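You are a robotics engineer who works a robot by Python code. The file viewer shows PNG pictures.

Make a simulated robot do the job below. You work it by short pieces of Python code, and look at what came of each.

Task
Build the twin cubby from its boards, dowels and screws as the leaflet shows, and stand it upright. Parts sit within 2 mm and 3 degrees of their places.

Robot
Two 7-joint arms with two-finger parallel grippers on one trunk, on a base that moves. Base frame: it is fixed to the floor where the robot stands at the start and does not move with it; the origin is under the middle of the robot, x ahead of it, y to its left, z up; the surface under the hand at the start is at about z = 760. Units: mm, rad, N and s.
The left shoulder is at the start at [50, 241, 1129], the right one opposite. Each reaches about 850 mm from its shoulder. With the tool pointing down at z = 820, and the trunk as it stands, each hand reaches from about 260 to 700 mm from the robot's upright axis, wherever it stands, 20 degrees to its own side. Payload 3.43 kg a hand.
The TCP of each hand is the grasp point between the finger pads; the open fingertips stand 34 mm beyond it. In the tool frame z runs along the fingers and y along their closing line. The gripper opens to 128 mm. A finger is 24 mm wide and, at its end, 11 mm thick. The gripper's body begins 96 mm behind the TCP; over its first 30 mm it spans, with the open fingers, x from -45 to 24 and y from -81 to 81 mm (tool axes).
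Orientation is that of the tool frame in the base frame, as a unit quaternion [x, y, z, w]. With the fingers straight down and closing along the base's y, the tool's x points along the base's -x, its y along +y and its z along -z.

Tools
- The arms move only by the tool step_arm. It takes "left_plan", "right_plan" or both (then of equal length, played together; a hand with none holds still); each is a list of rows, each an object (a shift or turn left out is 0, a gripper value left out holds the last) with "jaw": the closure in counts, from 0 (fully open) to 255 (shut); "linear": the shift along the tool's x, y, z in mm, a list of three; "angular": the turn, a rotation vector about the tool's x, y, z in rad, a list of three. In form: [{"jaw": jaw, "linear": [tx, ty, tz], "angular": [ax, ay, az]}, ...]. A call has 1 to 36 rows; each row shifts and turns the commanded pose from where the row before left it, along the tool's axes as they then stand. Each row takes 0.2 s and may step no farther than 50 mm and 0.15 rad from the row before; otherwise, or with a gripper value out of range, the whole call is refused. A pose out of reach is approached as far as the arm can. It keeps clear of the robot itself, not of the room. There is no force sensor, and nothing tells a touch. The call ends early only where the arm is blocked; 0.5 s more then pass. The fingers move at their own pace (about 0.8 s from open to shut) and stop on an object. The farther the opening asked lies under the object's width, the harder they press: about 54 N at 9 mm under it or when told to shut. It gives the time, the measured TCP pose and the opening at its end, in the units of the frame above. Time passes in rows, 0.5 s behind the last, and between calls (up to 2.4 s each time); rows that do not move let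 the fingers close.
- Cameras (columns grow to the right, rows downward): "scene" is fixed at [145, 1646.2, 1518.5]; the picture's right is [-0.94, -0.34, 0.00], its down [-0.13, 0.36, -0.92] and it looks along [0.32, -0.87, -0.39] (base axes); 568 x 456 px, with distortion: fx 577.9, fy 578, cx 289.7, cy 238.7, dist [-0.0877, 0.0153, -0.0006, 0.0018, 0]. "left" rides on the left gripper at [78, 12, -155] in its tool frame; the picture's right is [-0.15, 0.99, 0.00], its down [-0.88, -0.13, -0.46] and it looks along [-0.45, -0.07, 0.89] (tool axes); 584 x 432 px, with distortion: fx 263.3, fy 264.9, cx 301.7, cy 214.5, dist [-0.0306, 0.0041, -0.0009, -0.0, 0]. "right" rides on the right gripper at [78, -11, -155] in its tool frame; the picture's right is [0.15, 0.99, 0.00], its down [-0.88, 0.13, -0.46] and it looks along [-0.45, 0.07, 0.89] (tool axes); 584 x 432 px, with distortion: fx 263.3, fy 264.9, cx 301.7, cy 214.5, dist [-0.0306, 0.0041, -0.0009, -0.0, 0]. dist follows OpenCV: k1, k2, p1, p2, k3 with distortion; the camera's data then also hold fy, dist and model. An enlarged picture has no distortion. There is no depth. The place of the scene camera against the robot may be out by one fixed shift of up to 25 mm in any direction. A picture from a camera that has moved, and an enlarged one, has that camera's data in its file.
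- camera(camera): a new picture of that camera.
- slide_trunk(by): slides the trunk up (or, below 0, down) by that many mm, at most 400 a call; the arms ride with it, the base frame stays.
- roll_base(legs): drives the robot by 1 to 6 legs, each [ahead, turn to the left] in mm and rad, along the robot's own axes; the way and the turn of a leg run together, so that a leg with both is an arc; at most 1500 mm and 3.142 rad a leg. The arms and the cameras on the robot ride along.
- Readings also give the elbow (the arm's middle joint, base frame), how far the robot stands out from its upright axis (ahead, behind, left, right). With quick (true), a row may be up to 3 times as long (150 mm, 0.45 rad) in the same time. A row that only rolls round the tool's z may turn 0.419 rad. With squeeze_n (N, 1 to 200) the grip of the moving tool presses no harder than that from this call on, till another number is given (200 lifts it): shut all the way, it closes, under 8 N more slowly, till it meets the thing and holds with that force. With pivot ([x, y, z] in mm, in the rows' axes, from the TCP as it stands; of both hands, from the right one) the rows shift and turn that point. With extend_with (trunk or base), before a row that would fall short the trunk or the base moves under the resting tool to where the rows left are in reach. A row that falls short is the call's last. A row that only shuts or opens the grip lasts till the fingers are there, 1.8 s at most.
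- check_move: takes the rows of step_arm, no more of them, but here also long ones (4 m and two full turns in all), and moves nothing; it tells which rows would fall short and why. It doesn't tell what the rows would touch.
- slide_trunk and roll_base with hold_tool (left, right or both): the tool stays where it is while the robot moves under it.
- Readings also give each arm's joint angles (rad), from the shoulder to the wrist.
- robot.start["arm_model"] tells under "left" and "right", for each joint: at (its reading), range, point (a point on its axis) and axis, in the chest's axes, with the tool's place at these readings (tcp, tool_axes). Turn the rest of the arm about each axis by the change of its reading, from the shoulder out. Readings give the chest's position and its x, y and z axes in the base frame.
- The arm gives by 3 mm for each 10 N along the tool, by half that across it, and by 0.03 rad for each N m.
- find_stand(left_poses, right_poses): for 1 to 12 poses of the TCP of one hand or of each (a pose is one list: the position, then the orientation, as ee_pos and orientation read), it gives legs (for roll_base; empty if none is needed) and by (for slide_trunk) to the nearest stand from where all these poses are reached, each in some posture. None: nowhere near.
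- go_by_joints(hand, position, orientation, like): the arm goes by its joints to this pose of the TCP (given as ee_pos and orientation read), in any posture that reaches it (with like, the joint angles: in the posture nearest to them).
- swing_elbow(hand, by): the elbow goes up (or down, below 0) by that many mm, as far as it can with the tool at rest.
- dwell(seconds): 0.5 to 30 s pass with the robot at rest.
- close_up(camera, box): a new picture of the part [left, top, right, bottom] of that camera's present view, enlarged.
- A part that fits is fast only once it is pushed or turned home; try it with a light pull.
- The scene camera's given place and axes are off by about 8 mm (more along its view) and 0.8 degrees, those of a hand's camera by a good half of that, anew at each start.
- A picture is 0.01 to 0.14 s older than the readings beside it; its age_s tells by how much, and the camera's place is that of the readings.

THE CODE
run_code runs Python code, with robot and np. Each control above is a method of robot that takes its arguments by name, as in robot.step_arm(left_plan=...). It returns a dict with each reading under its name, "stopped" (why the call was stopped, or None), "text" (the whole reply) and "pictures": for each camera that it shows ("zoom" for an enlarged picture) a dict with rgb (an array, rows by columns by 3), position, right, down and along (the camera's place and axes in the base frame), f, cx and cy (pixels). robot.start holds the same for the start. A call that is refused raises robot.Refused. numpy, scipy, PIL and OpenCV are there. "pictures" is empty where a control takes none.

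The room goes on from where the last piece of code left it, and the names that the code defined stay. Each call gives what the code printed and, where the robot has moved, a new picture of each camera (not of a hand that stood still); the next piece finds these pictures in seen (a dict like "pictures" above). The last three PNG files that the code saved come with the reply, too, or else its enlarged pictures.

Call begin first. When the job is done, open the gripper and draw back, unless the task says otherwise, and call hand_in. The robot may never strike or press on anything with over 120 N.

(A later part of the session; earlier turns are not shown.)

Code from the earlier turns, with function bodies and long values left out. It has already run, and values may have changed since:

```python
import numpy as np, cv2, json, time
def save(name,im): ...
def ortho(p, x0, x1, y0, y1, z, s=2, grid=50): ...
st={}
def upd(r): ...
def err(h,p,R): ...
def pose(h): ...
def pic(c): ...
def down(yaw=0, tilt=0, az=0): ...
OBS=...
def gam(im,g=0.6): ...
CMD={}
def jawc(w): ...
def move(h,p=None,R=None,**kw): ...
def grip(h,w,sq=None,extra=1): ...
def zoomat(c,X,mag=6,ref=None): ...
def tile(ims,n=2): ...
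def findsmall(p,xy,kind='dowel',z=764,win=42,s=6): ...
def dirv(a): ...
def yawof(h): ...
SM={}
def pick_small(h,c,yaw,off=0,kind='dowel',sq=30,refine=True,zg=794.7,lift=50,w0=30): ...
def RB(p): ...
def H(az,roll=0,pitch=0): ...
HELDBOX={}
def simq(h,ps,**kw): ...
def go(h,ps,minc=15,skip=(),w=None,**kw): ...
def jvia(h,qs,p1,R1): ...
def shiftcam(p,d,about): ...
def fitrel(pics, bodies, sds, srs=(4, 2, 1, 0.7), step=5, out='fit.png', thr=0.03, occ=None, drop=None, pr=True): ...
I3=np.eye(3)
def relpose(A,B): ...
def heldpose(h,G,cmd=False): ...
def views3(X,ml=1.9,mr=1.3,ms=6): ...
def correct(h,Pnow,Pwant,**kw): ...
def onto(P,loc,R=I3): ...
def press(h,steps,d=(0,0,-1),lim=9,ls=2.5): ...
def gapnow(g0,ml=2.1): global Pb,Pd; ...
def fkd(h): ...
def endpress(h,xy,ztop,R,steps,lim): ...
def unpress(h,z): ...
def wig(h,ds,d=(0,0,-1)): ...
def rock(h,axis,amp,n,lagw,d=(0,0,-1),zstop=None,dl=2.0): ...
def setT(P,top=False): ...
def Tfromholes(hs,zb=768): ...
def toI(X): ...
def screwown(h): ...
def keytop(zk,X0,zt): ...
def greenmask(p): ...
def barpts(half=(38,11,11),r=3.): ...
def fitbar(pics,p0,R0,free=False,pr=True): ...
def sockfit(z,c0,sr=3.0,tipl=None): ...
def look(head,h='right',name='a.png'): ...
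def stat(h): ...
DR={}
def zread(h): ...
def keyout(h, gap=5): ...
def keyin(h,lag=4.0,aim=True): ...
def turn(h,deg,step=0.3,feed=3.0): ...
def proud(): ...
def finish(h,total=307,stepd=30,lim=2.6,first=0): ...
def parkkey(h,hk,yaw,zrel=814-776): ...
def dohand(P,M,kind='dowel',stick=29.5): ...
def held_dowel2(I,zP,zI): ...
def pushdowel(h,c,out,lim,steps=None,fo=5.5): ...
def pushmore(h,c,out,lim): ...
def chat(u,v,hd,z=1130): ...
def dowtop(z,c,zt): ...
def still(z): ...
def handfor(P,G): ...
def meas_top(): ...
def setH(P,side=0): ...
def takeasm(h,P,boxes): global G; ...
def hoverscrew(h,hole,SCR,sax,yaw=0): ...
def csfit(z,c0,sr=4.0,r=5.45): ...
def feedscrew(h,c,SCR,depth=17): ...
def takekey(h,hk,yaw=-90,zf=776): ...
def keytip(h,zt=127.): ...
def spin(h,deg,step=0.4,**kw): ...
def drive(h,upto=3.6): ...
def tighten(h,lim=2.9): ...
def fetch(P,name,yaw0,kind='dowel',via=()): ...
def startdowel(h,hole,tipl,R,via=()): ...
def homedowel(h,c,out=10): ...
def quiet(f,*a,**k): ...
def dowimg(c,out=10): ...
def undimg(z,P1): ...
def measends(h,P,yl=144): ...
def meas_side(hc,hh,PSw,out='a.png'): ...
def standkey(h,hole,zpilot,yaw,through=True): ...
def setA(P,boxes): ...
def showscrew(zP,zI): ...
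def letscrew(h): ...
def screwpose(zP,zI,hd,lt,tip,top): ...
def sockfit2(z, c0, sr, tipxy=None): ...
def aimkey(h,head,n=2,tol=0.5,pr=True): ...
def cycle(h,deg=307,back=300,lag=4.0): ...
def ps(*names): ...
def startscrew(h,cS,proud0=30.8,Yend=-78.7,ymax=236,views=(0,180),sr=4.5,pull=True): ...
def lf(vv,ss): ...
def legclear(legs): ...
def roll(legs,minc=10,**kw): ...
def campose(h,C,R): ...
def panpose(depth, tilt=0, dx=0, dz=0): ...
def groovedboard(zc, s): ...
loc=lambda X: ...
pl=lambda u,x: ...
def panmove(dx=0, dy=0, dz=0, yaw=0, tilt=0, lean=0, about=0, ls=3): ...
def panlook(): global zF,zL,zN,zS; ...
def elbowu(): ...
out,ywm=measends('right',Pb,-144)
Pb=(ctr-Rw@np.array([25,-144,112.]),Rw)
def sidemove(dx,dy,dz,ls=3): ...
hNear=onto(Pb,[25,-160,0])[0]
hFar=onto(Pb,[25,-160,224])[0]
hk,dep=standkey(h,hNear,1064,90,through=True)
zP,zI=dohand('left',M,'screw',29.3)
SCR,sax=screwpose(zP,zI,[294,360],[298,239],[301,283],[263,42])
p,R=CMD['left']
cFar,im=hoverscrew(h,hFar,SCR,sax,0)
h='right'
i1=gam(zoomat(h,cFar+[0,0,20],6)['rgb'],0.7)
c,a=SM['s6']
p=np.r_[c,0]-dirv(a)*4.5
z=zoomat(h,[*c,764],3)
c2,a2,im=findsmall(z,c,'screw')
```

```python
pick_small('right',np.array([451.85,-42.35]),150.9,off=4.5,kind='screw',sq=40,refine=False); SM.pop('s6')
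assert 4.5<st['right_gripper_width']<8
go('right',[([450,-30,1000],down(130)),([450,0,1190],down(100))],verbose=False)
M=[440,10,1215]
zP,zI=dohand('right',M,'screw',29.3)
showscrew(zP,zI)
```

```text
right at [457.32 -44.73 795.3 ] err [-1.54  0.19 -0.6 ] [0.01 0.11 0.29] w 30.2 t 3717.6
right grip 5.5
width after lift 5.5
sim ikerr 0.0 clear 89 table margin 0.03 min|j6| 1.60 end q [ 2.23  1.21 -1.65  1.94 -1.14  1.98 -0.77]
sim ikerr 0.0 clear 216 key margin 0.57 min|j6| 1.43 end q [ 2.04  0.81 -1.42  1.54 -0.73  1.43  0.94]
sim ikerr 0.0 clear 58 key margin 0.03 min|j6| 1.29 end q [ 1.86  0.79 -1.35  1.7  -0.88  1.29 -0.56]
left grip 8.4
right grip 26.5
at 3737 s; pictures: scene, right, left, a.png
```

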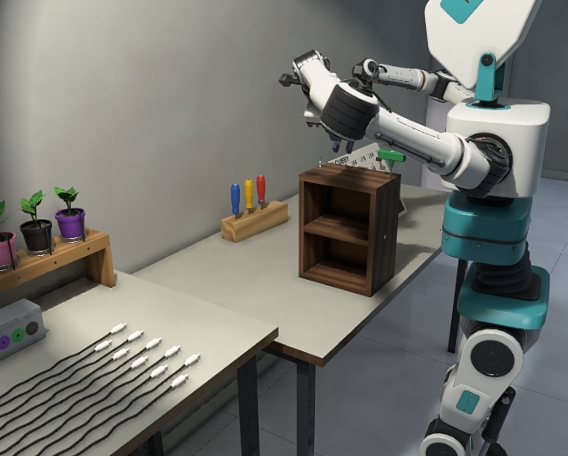

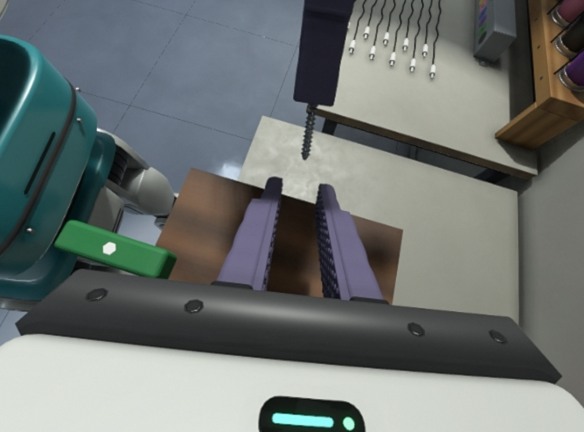

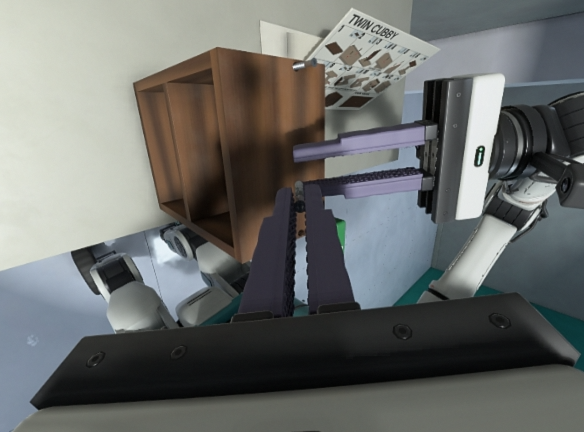

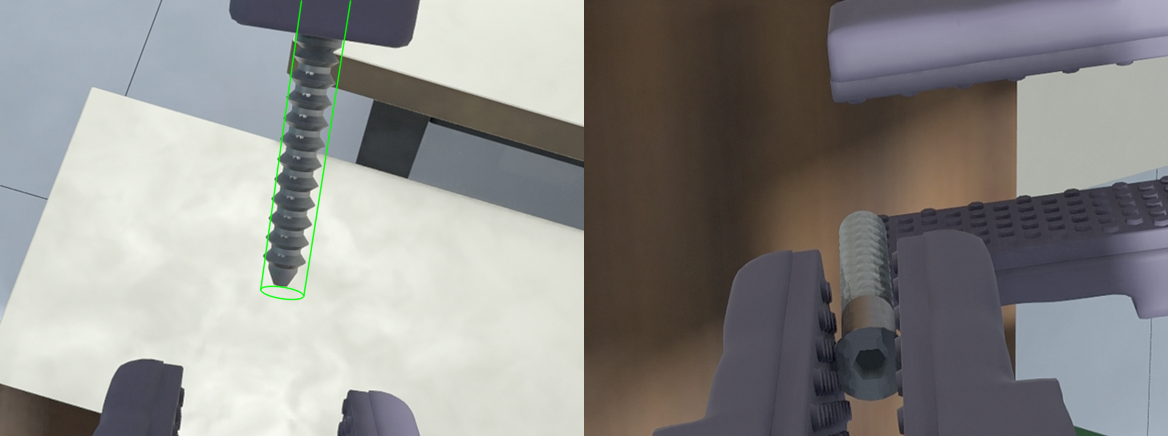

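```python
SCR,sax=screwpose(zP,zI,[286,363],[279,234],[281,286],[317,42]); print(SCR,sax)
HELDBOX['left']=[(np.array([0,0,50.]),I3,[4,4,24])]
p,R=CMD['left']; go('left',[(p-R[:,2]*40+[0,60,0],R),([430,540,1230],down(-10))],verbose=False,minc=5)
h='right'; p,R=CMD[h]
go(h,[(p+[0,-30,50],R),([400,215,1255],down(90)),(np.r_[hk[:2],1232],down(90))],w=105,jaw=jawc(105),verbose=False,minc=10)
takekey(h,hk,90,1114.7)
KT,im=keytip(h); save('a.png',im)
go(h,[([430,60,1275],down(60)),([480,-20,1270],down(20))],verbose=False)
cNear,im=hoverscrew('left',hNear,SCR,sax,0)
upd(robot.dwell(seconds=0.6)); save('b.png',tile([im,look(cNear,'left',None)],1))
```

```text
own head [-0.01 -0.01 22.81] tip [ 0.1  -1.23 72.31] other: tip [-0.22 -1.16 72.31] top [-0.31 -0.29 35.45]
[ 0.   -1.23 72.31] [ 0.   -0.02  1.  ]
sim ikerr 0.0 clear 42 held-other margin 0.11 min|j6| 1.34 end q [ 2.16  0.69 -1.59  1.62 -1.08  1.89  0.66]
sim ikerr 0.0 clear 26 key margin 0.16 min|j6| 1.28 end q [ 2.25  0.56 -1.49  1.9  -0.87  1.77  0.04]
mark [ 372.56  226.42 1154.7 ] rect [372.4 230.2] [75.3 27.6] ang -1.0
right grip 75.0
key tip x -0.30 y -1.20 score 1.27
sim ikerr 0.0 clear 66 held-sideR margin 0.03 min|j6| 1.98 end q [ 2.67  1.01 -2.11  1.61 -1.01  1.98  0.38]
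sim ikerr 0.0 clear 53 held-sideR margin 0.35 min|j6| 1.57 end q [ 2.28 -0.05 -1.56  1.5  -0.86  1.57  1.39]
hole [ 371.42  227.65 1080.01] q 0.32
at 3758 s; pictures: scene, right, left, a.png, b.png
```

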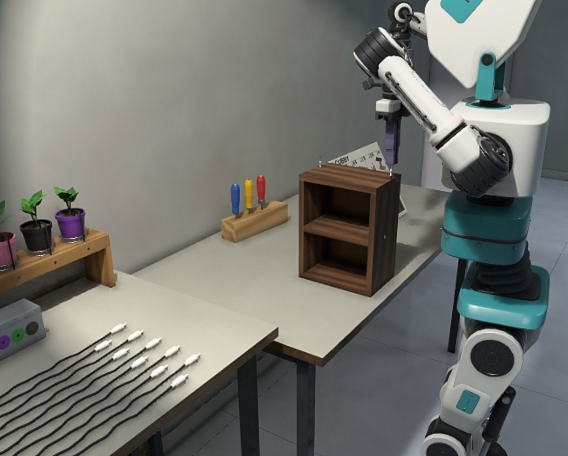

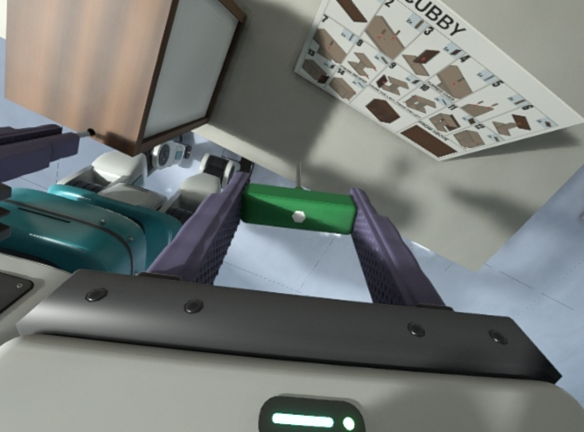

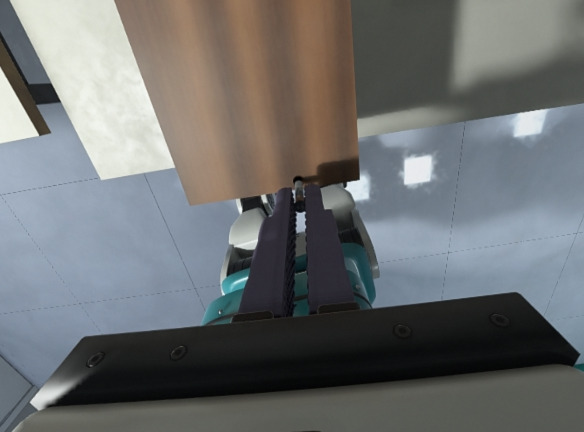

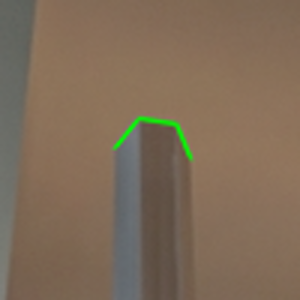

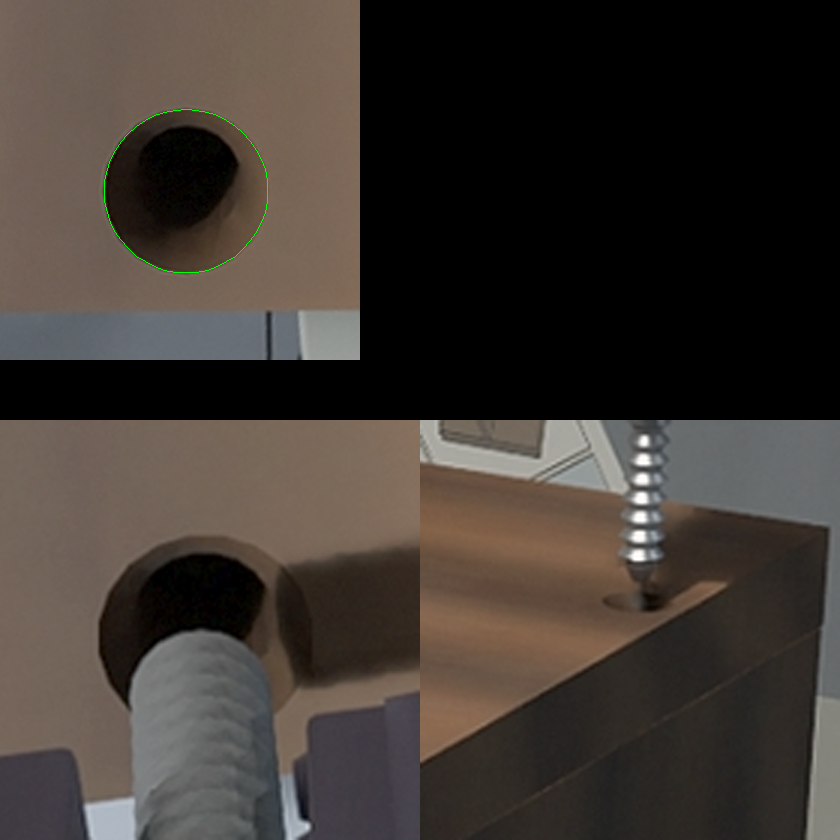

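```python
h='left'
d=feedscrew(h,cNear,SCR); assert d>15
letscrew(h); OBS['screwN']=(cNear+[0,0,16],I3,[6,6,16])
az=ywm-90; gp=onto(Pb,[-20,-70,0])[0]; print(gp); pre=gp-dirv(az)*125
go(h,[([400,340,1190],down(-50)),([420,440,1140],H(-90,0,45)),([390,440,1030],H(az,0,10)),(pre,H(az,0))],w=50,jaw=jawc(50),verbose=False,squeeze_n=200)
go(h,[(gp,H(az,0))],w=50,skip=('bottom',),ls=20)
i1=pic('left')['rgb']; grip(h,0,200,2); print(err(h,*CMD[h]))
save('a.png',tile([i1,zoomat('scene',[483,240,1064],4.5)['rgb']]))
```

```text
at 1150.6 lag 0.3 side [ 1.02 -0.48  0.  ] ang [ 0.01 -0.14  0.07] w 8.4
at 1146.7 lag -0.1 side [-0.68 -1.11  0.  ] ang [ 0.01 -0.14  0.07] w 8.4
at 1143.0 lag -0.3 side [ 0.02 -0.63  0.  ] ang [ 0.01 -0.14  0.07] w 8.4
at 1138.7 lag -1.1 side [ 1.33 -0.09  0.  ] ang [-0.01 -0.03  0.18] w 8.4
at 1136.4 lag 0.1 side [ 1.29 -1.54  0.  ] ang [ 0.22 -0.    0.06] w 8.4
at 1133.6 lag 0.8 side [-0.22 -0.48  0.  ] ang [ 0.22 -0.    0.06] w 8.4
tip depth 18.7
left grip 30.3
[371.86 273.01 990.01]
sim ikerr 0.0 clear 35 screwN margin 0.35 min|j6| 0.99 end q [ 0.56  0.97 -1.05  1.81 -0.45  0.99 -1.84]
sim ikerr 0.0 clear 40 div margin 0.64 min|j6| 0.65 end q [ 0.69  0.72 -1.28  1.87 -0.54  0.65 -1.77]
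left at [371.91 272.51 988.3 ] err [-0.05  0.51  1.71] [-0.2  -0.26 -0.29] w 50.0 t 3771.2
left grip 15.9
(array([-0.49,  0.45,  0.95]), array([ 0.08,  0.24, -0.03]))
at 3772 s; pictures: scene, left, a.png
```

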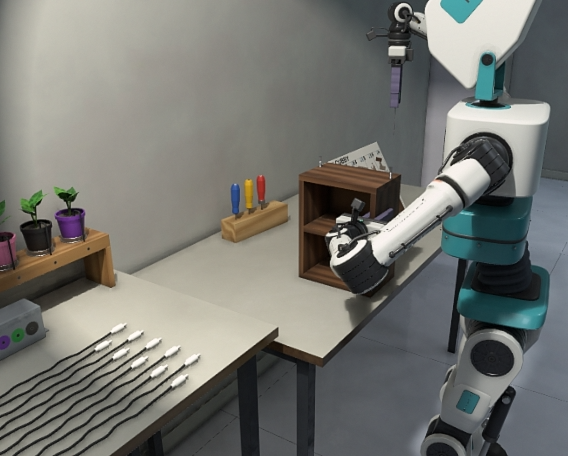

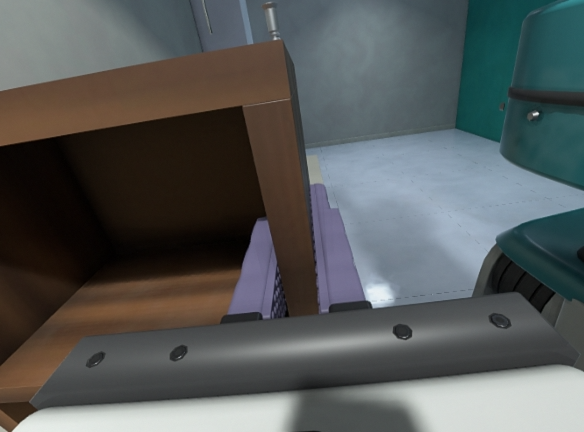

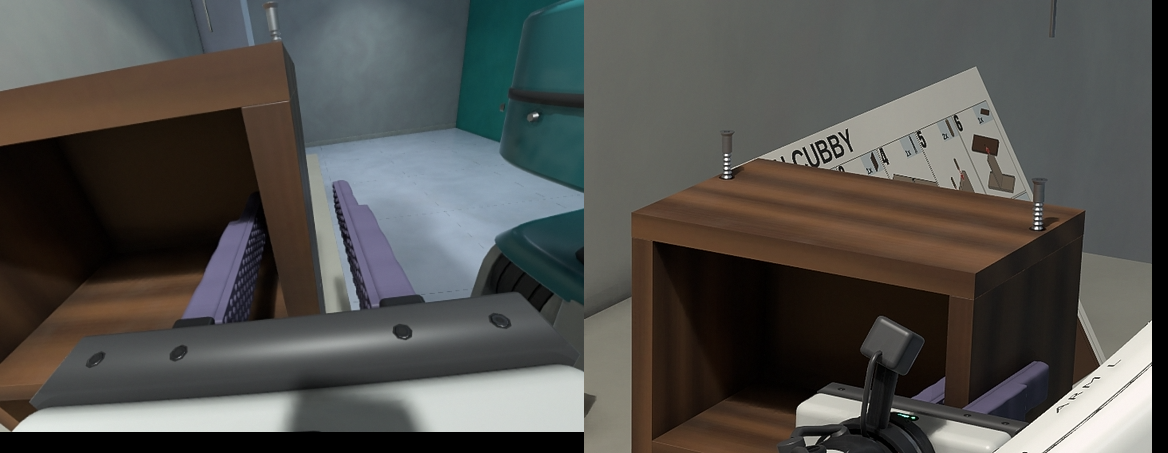

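```python
h='right'; cNear=np.array([372.2,227.4,1080.])
go(h,[([430,100,1275],down(0)),([cNear[0],cNear[1],1268],down(0))],minc=8,verbose=False)
print(st['right_joint angles'])
startscrew('right',cNear,30.8,Yend=-78.7,ymax=232,views=(0,90,180))
print(DR['q'], pose('left')[0], st['right_joint angles'])
```

```text
sim ikerr 0.0 clear 26 held-screwN margin 0.07 min|j6| 1.79 end q [ 2.38  0.54 -1.56  1.81 -0.78  1.79  1.53]
[2.637, 0.503, -1.876, 1.801, -0.632, 1.642, 1.347]
head [array([ 373.9,  226.6, 1110.8]), array([ 374.4,  225.5, 1110.8]), array([ 374.4,  225.7, 1110.8])] hex [27.5, 28.5, 27.0] q [0.85, 0.73, 0.85]
Y0 178 seat +0.8 off [0.1 0.1 0. ]
cmd [ 371.62  227.83 1231.6 ] at [ 373.04  228.42 1235.4 ] lag 3.8 side [-1.42 -0.59  0.  ] ang [-0.07  0.17  0.16]
z 1233.6 proud 29.3 twist -0.57
0.6467487215995789 [372.37 273.14 986.9 ] [2.744, 0.457, -2.073, 1.899, -0.571, 1.47, 2.632]
at 3792 s; pictures: scene, right, left
```

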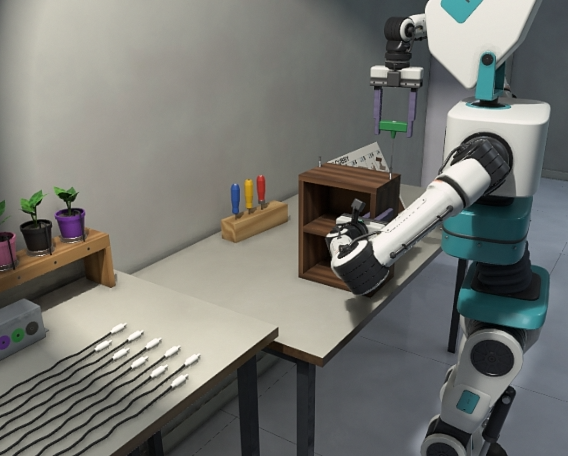

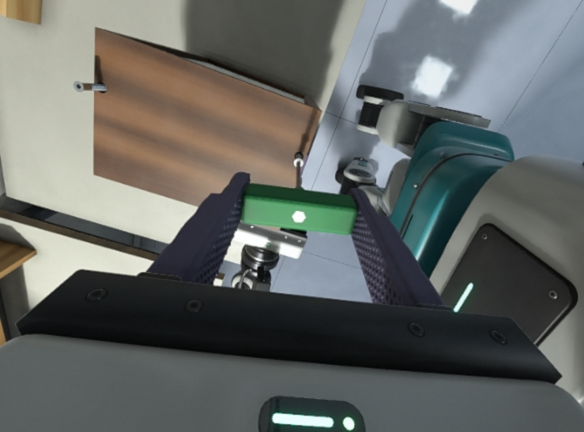

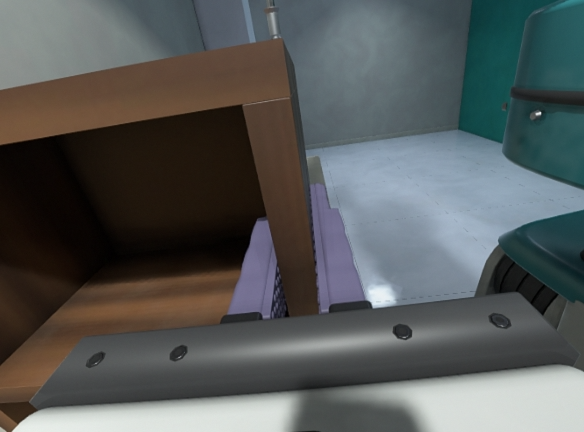

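```python
i1=look(DR['head'],'right',None)
cycle('right'); cycle('right')
save('a.png',tile([i1,look(DR['head'],'right',None)],1)); print(pose('left')[0])
```

```text
off [ 0.05 -0.05] q 0.73 seat -0.6 z 1230.1 (exp 1231.1) side [-0.75  0.24] twist -0.73 j7 2.63 proud 26.4
off [ 0.2  -0.05] q 0.67 seat -0.5 z 1227.9 (exp 1228.2) side [-0.16 -0.67] twist -0.73 j7 2.66 proud 23.8
[372.37 273.14 986.8 ]
at 3819 s; pictures: scene, right, a.png
```

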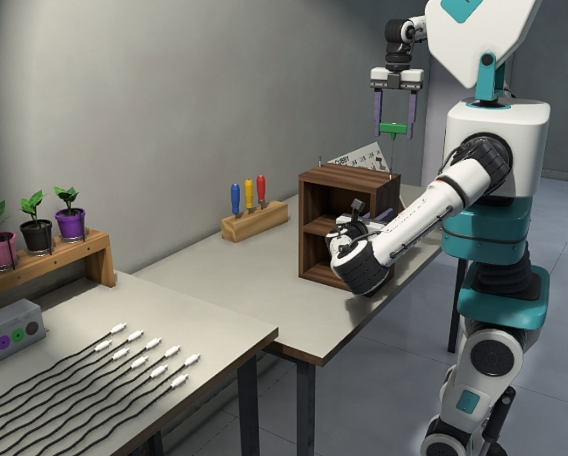

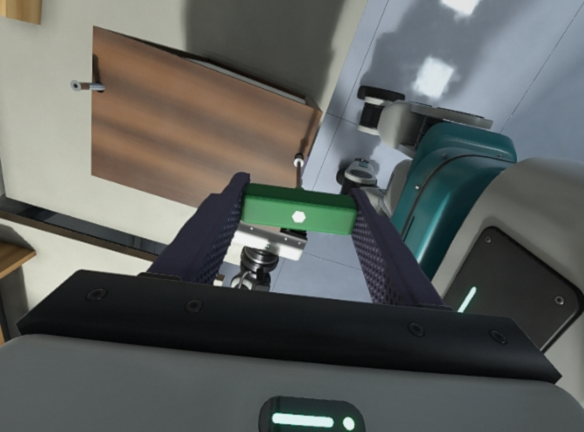

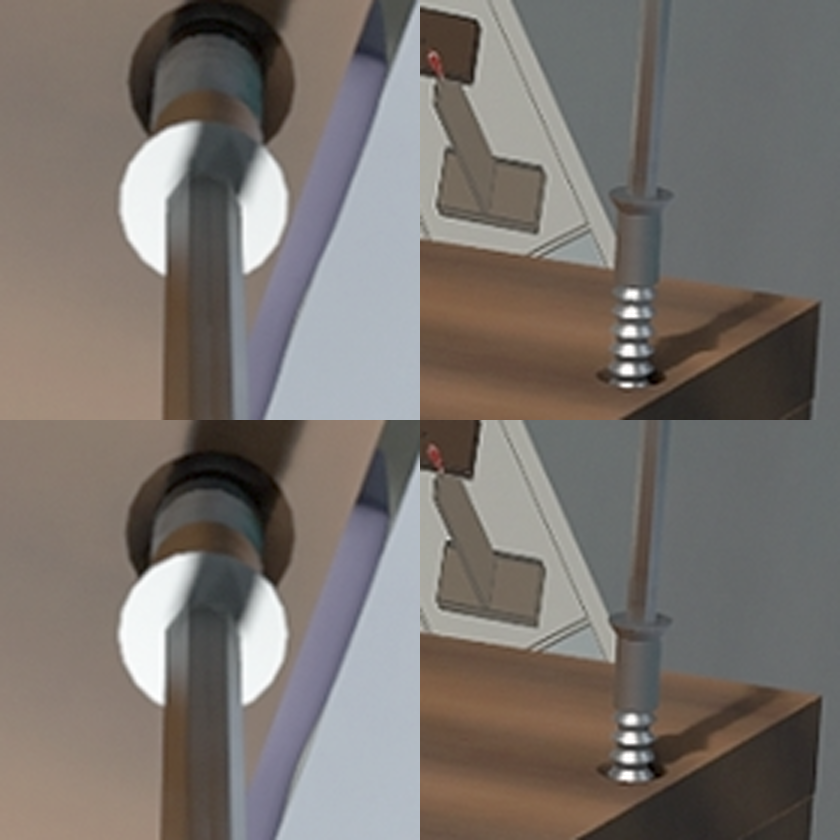

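```python
drive('right')
save('a.png',look(DR['head'],'right',None)); print(pose('left')[0])
```

```text
off [-0.45 -0.15] q 0.72 seat +0.0 z 1225.6 (exp 1225.6) side [-0.73  0.02] twist -0.89 j7 2.63 proud 21.3
off [-0.15 -0.25] q 0.72 seat +0.4 z 1223.3 (exp 1223.1) side [-0.26 -0.58] twist -0.89 j7 2.64 proud 18.9
off [-0.05 -0.35] q 0.69 seat +1.2 z 1221.0 (exp 1220.7) side [ 0.15 -0.57] twist -0.89 j7 2.63 proud 16.5
off [-0.15  0.7 ] q 0.70 seat +2.8 z 1219.4 (exp 1218.3) side [-1.62 -0.12] twist -0.73 j7 2.65 proud 14.4
off [ 0.15 -0.35] q 0.63 seat +4.1 z 1219.3 (exp 1216.2) side [ 0.83 -0.46] twist -0.65 j7 2.67 Traceback (most recent call last):
  File "code365", line 1, in <module>
    drive('right')
    ~~~~~^^^^^^^^^
  File "code194", line 15, in drive
    z0=DR['zin']; cycle(h); miss=miss+1 if DR['zin']>z0-1.0 else 0
                  ~~~~~^^^
RuntimeError: height not as expected
at 3885 s; pictures: scene, right, left, 4883_zoom.png, 4888_zoom.png, 4893_zoom.png
```

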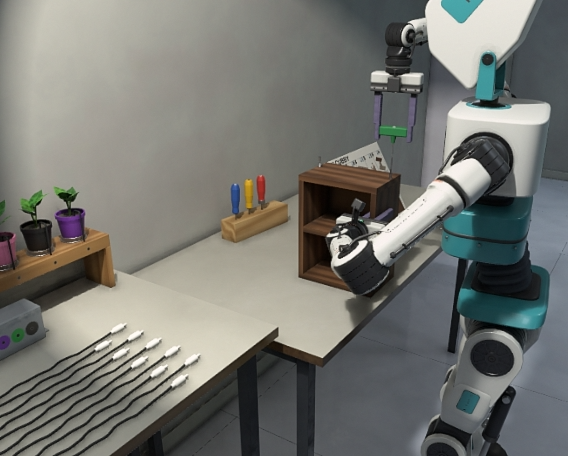

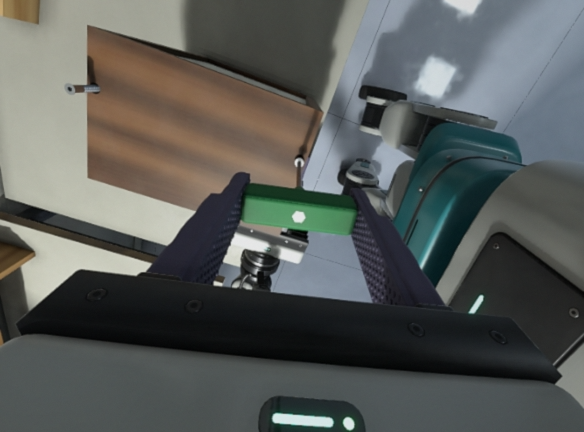

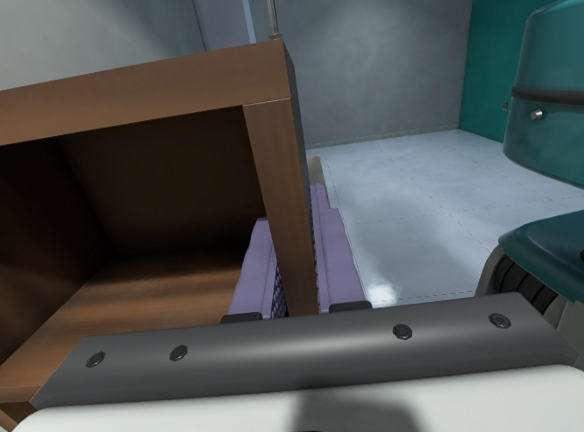

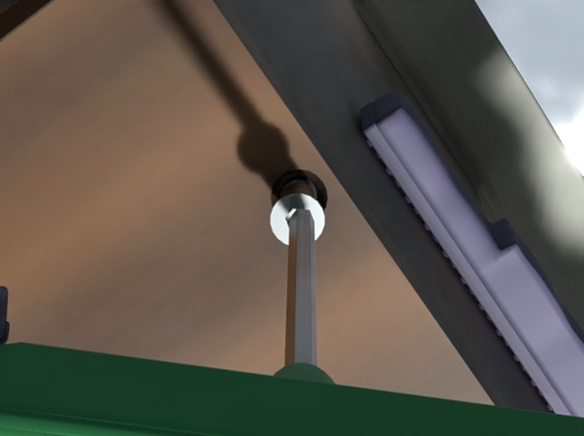

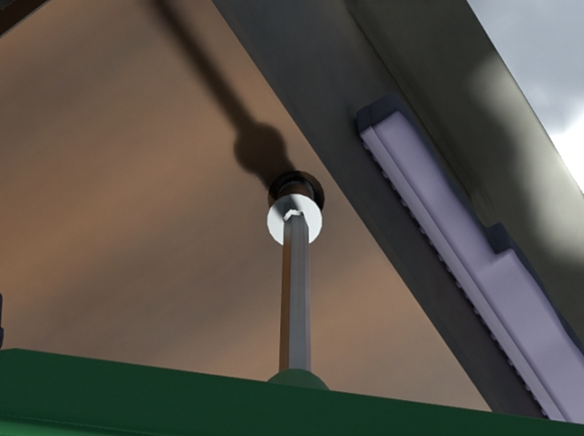

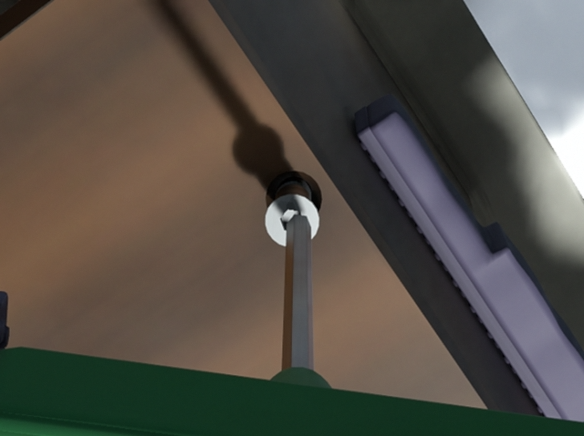

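```python
h='right'
i1=look(np.r_[DR['head'][:2],1095],h,None)
move(h,CMD[h][0]+[0,0,34],None,ls=6,free=False,verbose=False); upd(robot.dwell(seconds=0.6))
i2=look(np.r_[DR['head'][:2],1090],h,None)
KT2,im=keytip(h)
save('a.png',tile([i1,i2],1)); save('b.png',im); print(KT,st['right_gripper_width'])
```

```text
key tip x 0.20 y -0.30 score 1.43
[ -0.3  -1.2 127. ] 75.0
at 3890 s; pictures: scene, right, a.png, b.png
```

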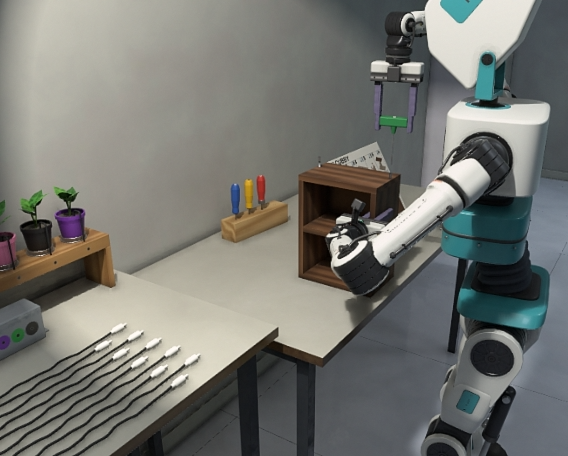

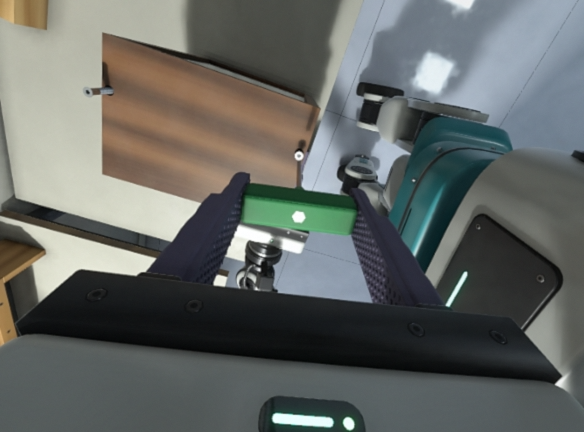

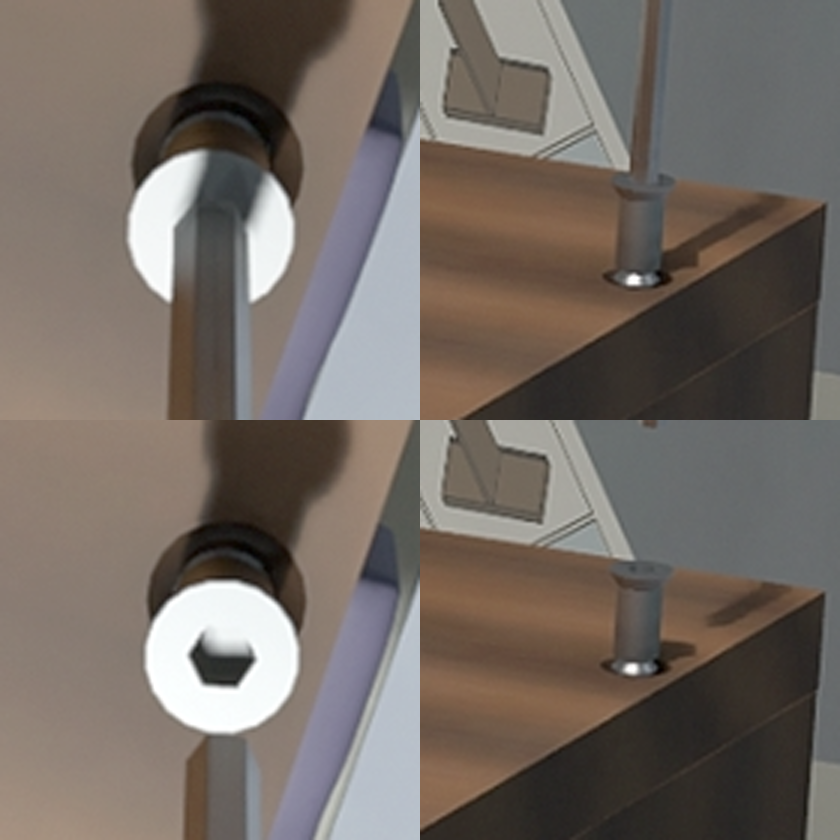

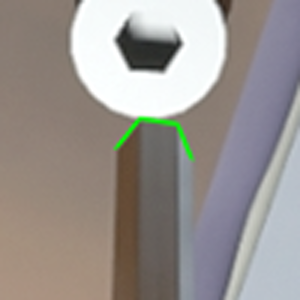

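```python
KT=KT2
startscrew('right',cNear,15.0,Yend=-78.7,ymax=232,views=(0,180),pull=False)
drive('right')
save('b.png',look(DR['head'],'right',None)); print(pose('left')[0])
```

```text
head [array([ 373.5,  227.4, 1095. ]), array([ 373.55,  226.5 , 1095.  ])] hex [15.2, 15.1] q [0.85, 0.87]
Y0 225 seat +0.0 off [-0.25  0.4   0.  ]
z 1217.3 proud 13.0 twist -1.06
off [0.25 0.05] q 0.69 seat +0.2 z 1214.6 (exp 1214.8) side [-1.09 -0.71] twist -1.05 j7 2.63 proud 10.4
off [-0.1  -0.35] q 0.70 seat +0.4 z 1212.2 (exp 1212.2) side [ 0.49 -0.17] twist -1.38 j7 2.64 proud 7.9
off [-0.3  0.1] q 0.77 seat -0.4 z 1209.1 (exp 1209.7) side [ 1.07 -0.02] twist -1.54 j7 2.66 proud 5.2
off [0.2  0.15] q 0.69 seat +0.5 z 1207.1 (exp 1207.0) side [ 0.94 -1.22] twist -1.38 j7 2.64 proud 2.7
[372.42 273.36 986.8 ]
at 3964 s; pictures: scene, right, left, a.png, b.png
```

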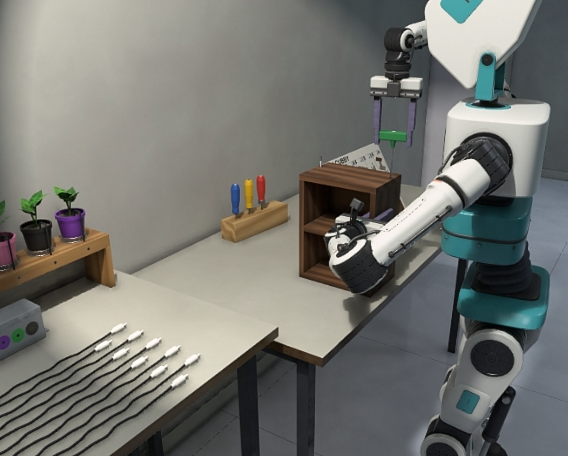

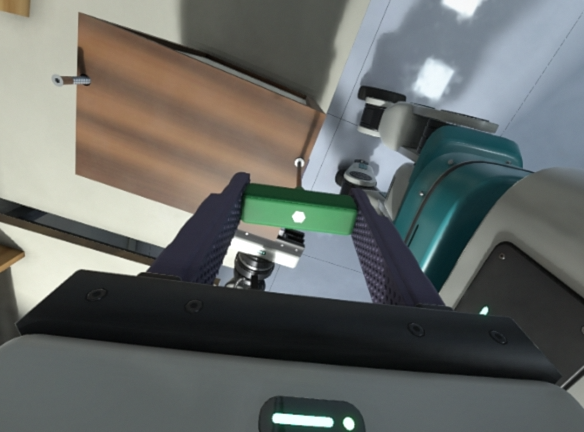

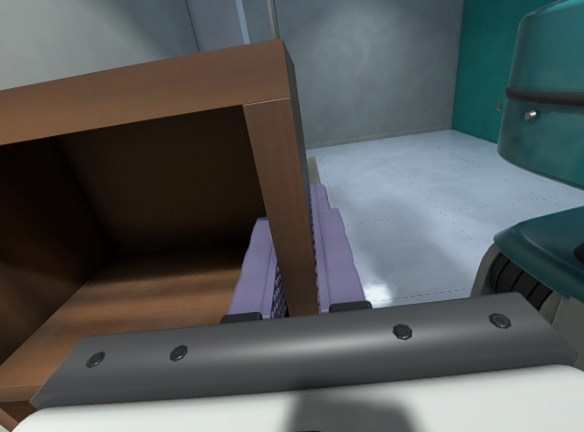

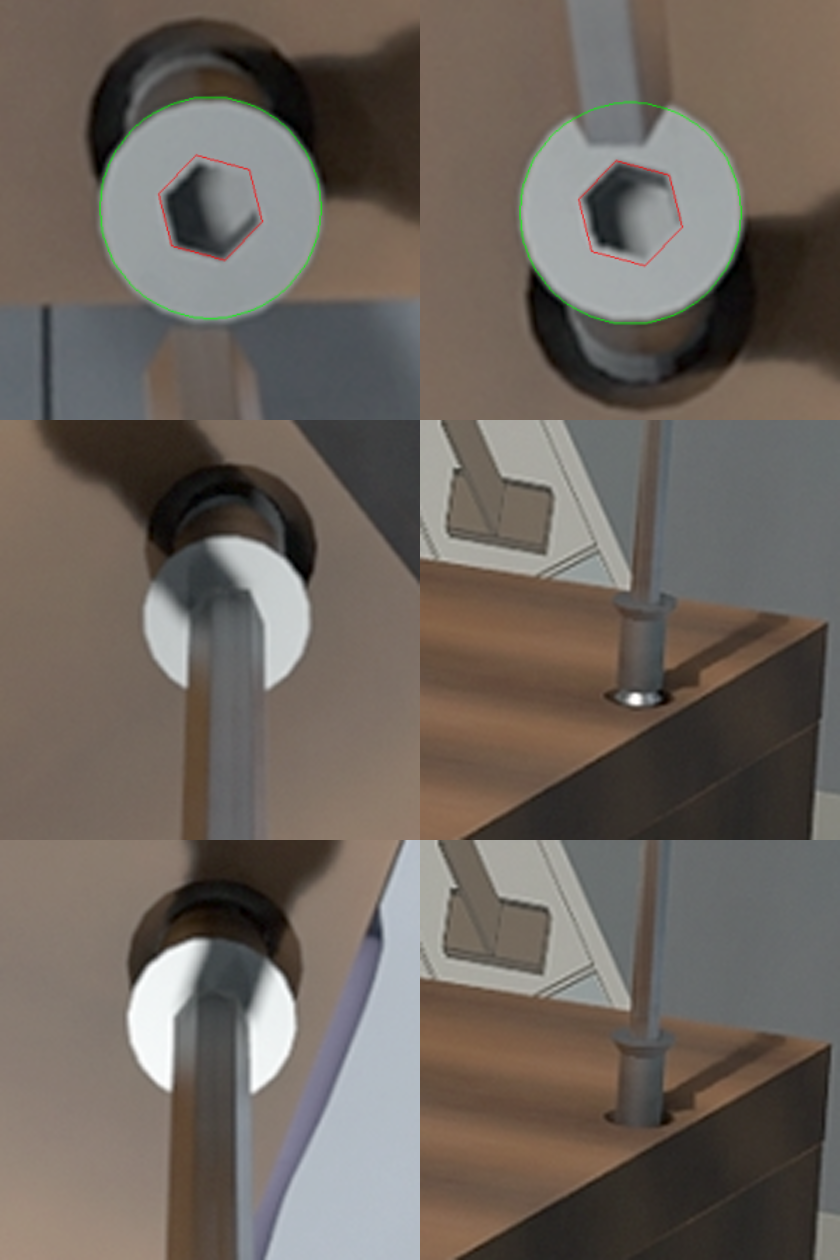

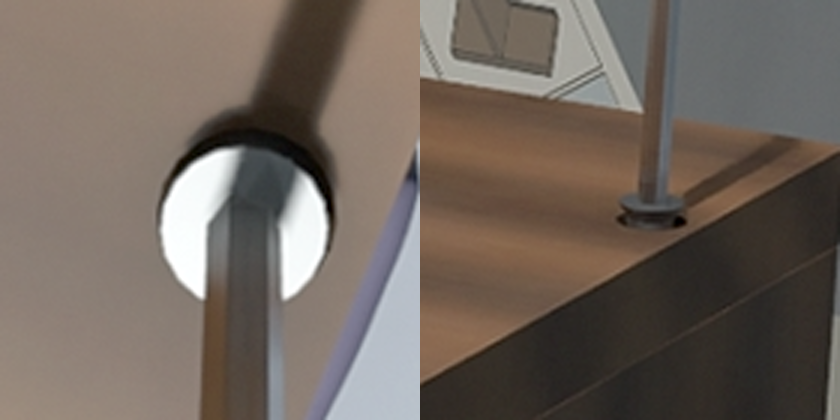

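```python
ok=tighten('right',2.9); print(ok, pose('left')[0], err('left',*CMD['left']))
i1=look(DR['head'],'right',None)
spin('right',7); keyout('right',gap=22)
save('a.png',tile([i1,look(np.r_[DR['head'][:2],1080],'right',None)],1))
```

```text
seat -0.4 302:2.0 307:1.9 z 1204.7 proud 0.3
seat +0.0 15:1.8 30:1.7 45:1.8 60:1.8 75:1.8 90:3.3 z 1203.9 proud -0.4
True [372.07 274.71 986.9 ] (array([-0.19, -1.95,  2.25]), array([0.1 , 0.13, 1.25]))
at 3998 s; pictures: scene, right, left, a.png
```

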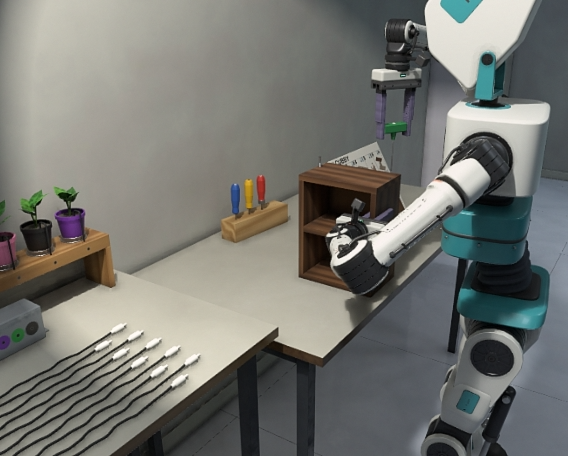

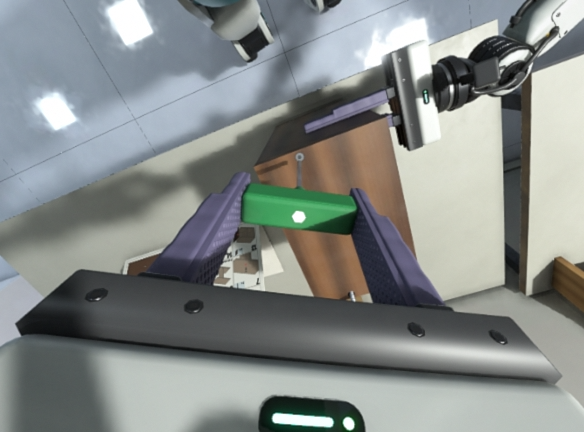

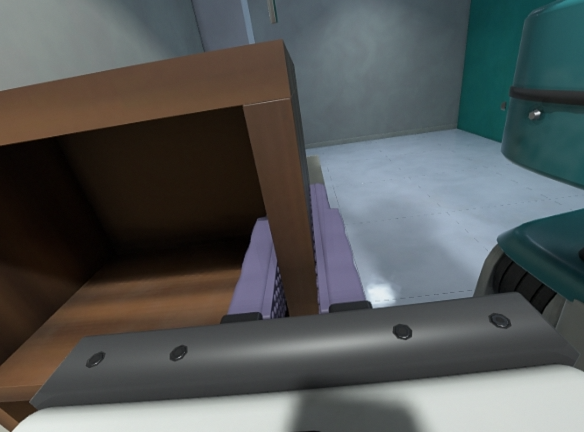

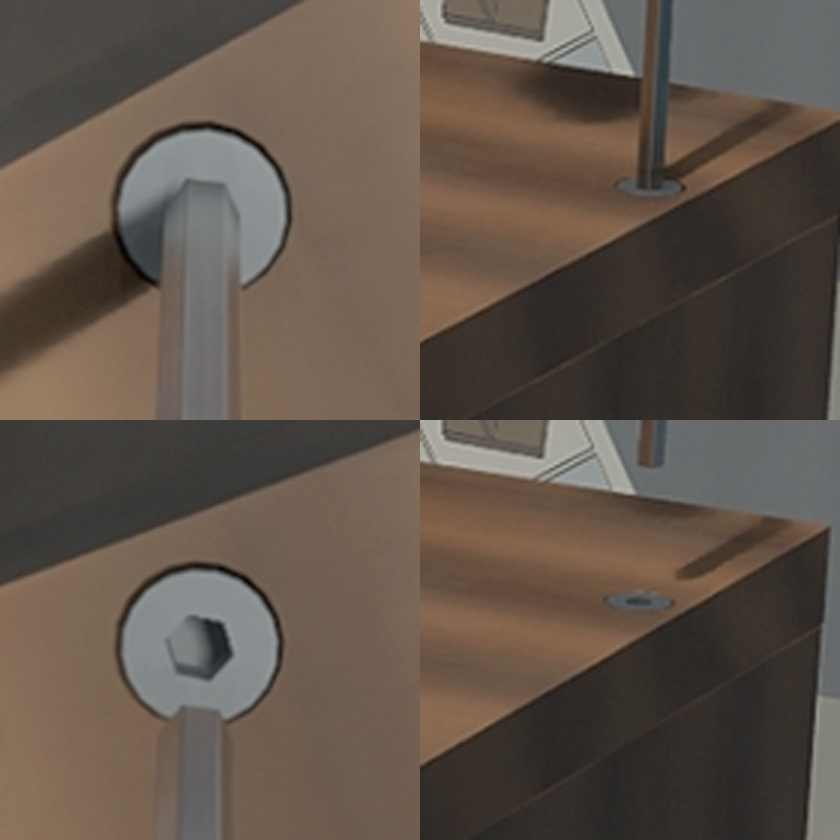

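```python
for n in ['startscrew','cycle','drive','tighten','spin','keyout','keytip','yawof','go','rel']:
    ps(n)
print(pose('right'), yawof('right'), cFar, KT)
```

```text
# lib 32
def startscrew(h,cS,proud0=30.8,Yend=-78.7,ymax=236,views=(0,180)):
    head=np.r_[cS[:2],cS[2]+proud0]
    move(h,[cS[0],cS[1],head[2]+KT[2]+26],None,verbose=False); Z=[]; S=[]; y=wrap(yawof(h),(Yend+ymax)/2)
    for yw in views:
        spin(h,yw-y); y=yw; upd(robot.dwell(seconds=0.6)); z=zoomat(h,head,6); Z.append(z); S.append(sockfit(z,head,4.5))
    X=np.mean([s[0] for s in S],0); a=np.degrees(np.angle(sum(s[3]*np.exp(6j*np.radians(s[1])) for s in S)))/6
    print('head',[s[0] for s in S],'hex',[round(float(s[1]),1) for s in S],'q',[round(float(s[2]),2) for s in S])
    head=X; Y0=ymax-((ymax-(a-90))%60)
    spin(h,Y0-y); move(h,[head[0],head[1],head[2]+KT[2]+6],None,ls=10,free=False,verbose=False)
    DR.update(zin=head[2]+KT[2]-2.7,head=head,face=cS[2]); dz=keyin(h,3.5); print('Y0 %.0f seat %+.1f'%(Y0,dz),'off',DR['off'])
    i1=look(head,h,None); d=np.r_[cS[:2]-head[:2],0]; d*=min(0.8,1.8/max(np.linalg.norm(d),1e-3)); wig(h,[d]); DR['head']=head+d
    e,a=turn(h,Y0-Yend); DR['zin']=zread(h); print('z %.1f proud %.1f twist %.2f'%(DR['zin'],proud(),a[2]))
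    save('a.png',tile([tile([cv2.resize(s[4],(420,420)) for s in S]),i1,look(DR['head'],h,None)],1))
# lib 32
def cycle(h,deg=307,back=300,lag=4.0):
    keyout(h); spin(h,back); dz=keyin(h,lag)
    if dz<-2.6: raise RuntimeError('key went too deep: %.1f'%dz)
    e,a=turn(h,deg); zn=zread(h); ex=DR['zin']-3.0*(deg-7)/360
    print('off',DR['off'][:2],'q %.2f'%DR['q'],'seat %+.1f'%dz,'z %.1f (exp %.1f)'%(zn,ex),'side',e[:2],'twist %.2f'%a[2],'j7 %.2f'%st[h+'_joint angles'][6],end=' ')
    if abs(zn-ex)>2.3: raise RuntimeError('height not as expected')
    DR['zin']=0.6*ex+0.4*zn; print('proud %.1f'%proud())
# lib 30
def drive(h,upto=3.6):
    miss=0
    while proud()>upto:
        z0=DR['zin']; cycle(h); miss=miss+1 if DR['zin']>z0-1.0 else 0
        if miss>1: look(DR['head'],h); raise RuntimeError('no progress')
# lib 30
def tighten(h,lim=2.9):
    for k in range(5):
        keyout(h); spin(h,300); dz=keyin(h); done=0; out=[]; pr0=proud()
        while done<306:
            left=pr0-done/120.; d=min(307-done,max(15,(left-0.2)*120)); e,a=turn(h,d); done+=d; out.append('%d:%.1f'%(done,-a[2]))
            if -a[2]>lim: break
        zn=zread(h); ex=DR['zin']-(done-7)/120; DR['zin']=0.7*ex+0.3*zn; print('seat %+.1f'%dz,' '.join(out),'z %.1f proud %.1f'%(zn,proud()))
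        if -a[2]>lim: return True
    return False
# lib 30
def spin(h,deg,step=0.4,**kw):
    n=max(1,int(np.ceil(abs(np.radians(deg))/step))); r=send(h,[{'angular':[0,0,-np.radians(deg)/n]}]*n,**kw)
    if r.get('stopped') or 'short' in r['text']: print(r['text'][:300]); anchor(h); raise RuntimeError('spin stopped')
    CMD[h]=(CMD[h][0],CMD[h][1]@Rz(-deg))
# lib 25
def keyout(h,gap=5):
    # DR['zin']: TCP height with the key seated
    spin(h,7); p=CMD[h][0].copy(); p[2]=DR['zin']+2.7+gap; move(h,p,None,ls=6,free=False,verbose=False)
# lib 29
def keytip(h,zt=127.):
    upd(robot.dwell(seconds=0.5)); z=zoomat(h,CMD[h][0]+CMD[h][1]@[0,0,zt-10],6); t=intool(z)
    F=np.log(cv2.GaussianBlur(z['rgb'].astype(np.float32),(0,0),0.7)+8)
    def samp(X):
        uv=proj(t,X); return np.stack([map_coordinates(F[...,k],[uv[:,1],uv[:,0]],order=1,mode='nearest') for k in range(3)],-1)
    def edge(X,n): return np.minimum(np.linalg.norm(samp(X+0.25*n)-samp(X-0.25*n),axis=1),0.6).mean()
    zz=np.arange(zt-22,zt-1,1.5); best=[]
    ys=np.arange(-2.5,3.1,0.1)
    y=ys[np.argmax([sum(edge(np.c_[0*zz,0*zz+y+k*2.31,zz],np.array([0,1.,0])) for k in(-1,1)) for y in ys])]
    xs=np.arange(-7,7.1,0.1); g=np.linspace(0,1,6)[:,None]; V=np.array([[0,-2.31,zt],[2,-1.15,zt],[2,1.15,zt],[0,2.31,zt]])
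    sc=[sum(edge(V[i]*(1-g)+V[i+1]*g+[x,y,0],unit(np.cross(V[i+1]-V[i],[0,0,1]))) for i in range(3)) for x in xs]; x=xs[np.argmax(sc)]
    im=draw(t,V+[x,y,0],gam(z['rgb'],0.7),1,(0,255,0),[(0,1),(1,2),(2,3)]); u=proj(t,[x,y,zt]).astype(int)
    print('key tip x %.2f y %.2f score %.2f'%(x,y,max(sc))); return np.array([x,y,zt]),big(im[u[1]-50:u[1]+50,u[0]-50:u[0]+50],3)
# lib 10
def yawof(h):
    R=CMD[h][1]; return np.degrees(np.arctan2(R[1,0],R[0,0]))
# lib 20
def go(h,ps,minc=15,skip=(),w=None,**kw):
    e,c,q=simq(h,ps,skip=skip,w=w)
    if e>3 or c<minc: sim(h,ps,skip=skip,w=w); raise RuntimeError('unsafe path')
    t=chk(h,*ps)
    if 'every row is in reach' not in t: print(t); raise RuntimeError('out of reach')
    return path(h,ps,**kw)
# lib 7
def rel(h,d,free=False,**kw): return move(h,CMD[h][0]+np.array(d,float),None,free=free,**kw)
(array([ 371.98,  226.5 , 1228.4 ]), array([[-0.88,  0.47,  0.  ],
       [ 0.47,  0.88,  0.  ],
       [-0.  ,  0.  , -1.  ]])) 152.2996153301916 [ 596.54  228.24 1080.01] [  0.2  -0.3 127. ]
at 3998 s; pictures: none, as the robot has not moved
```

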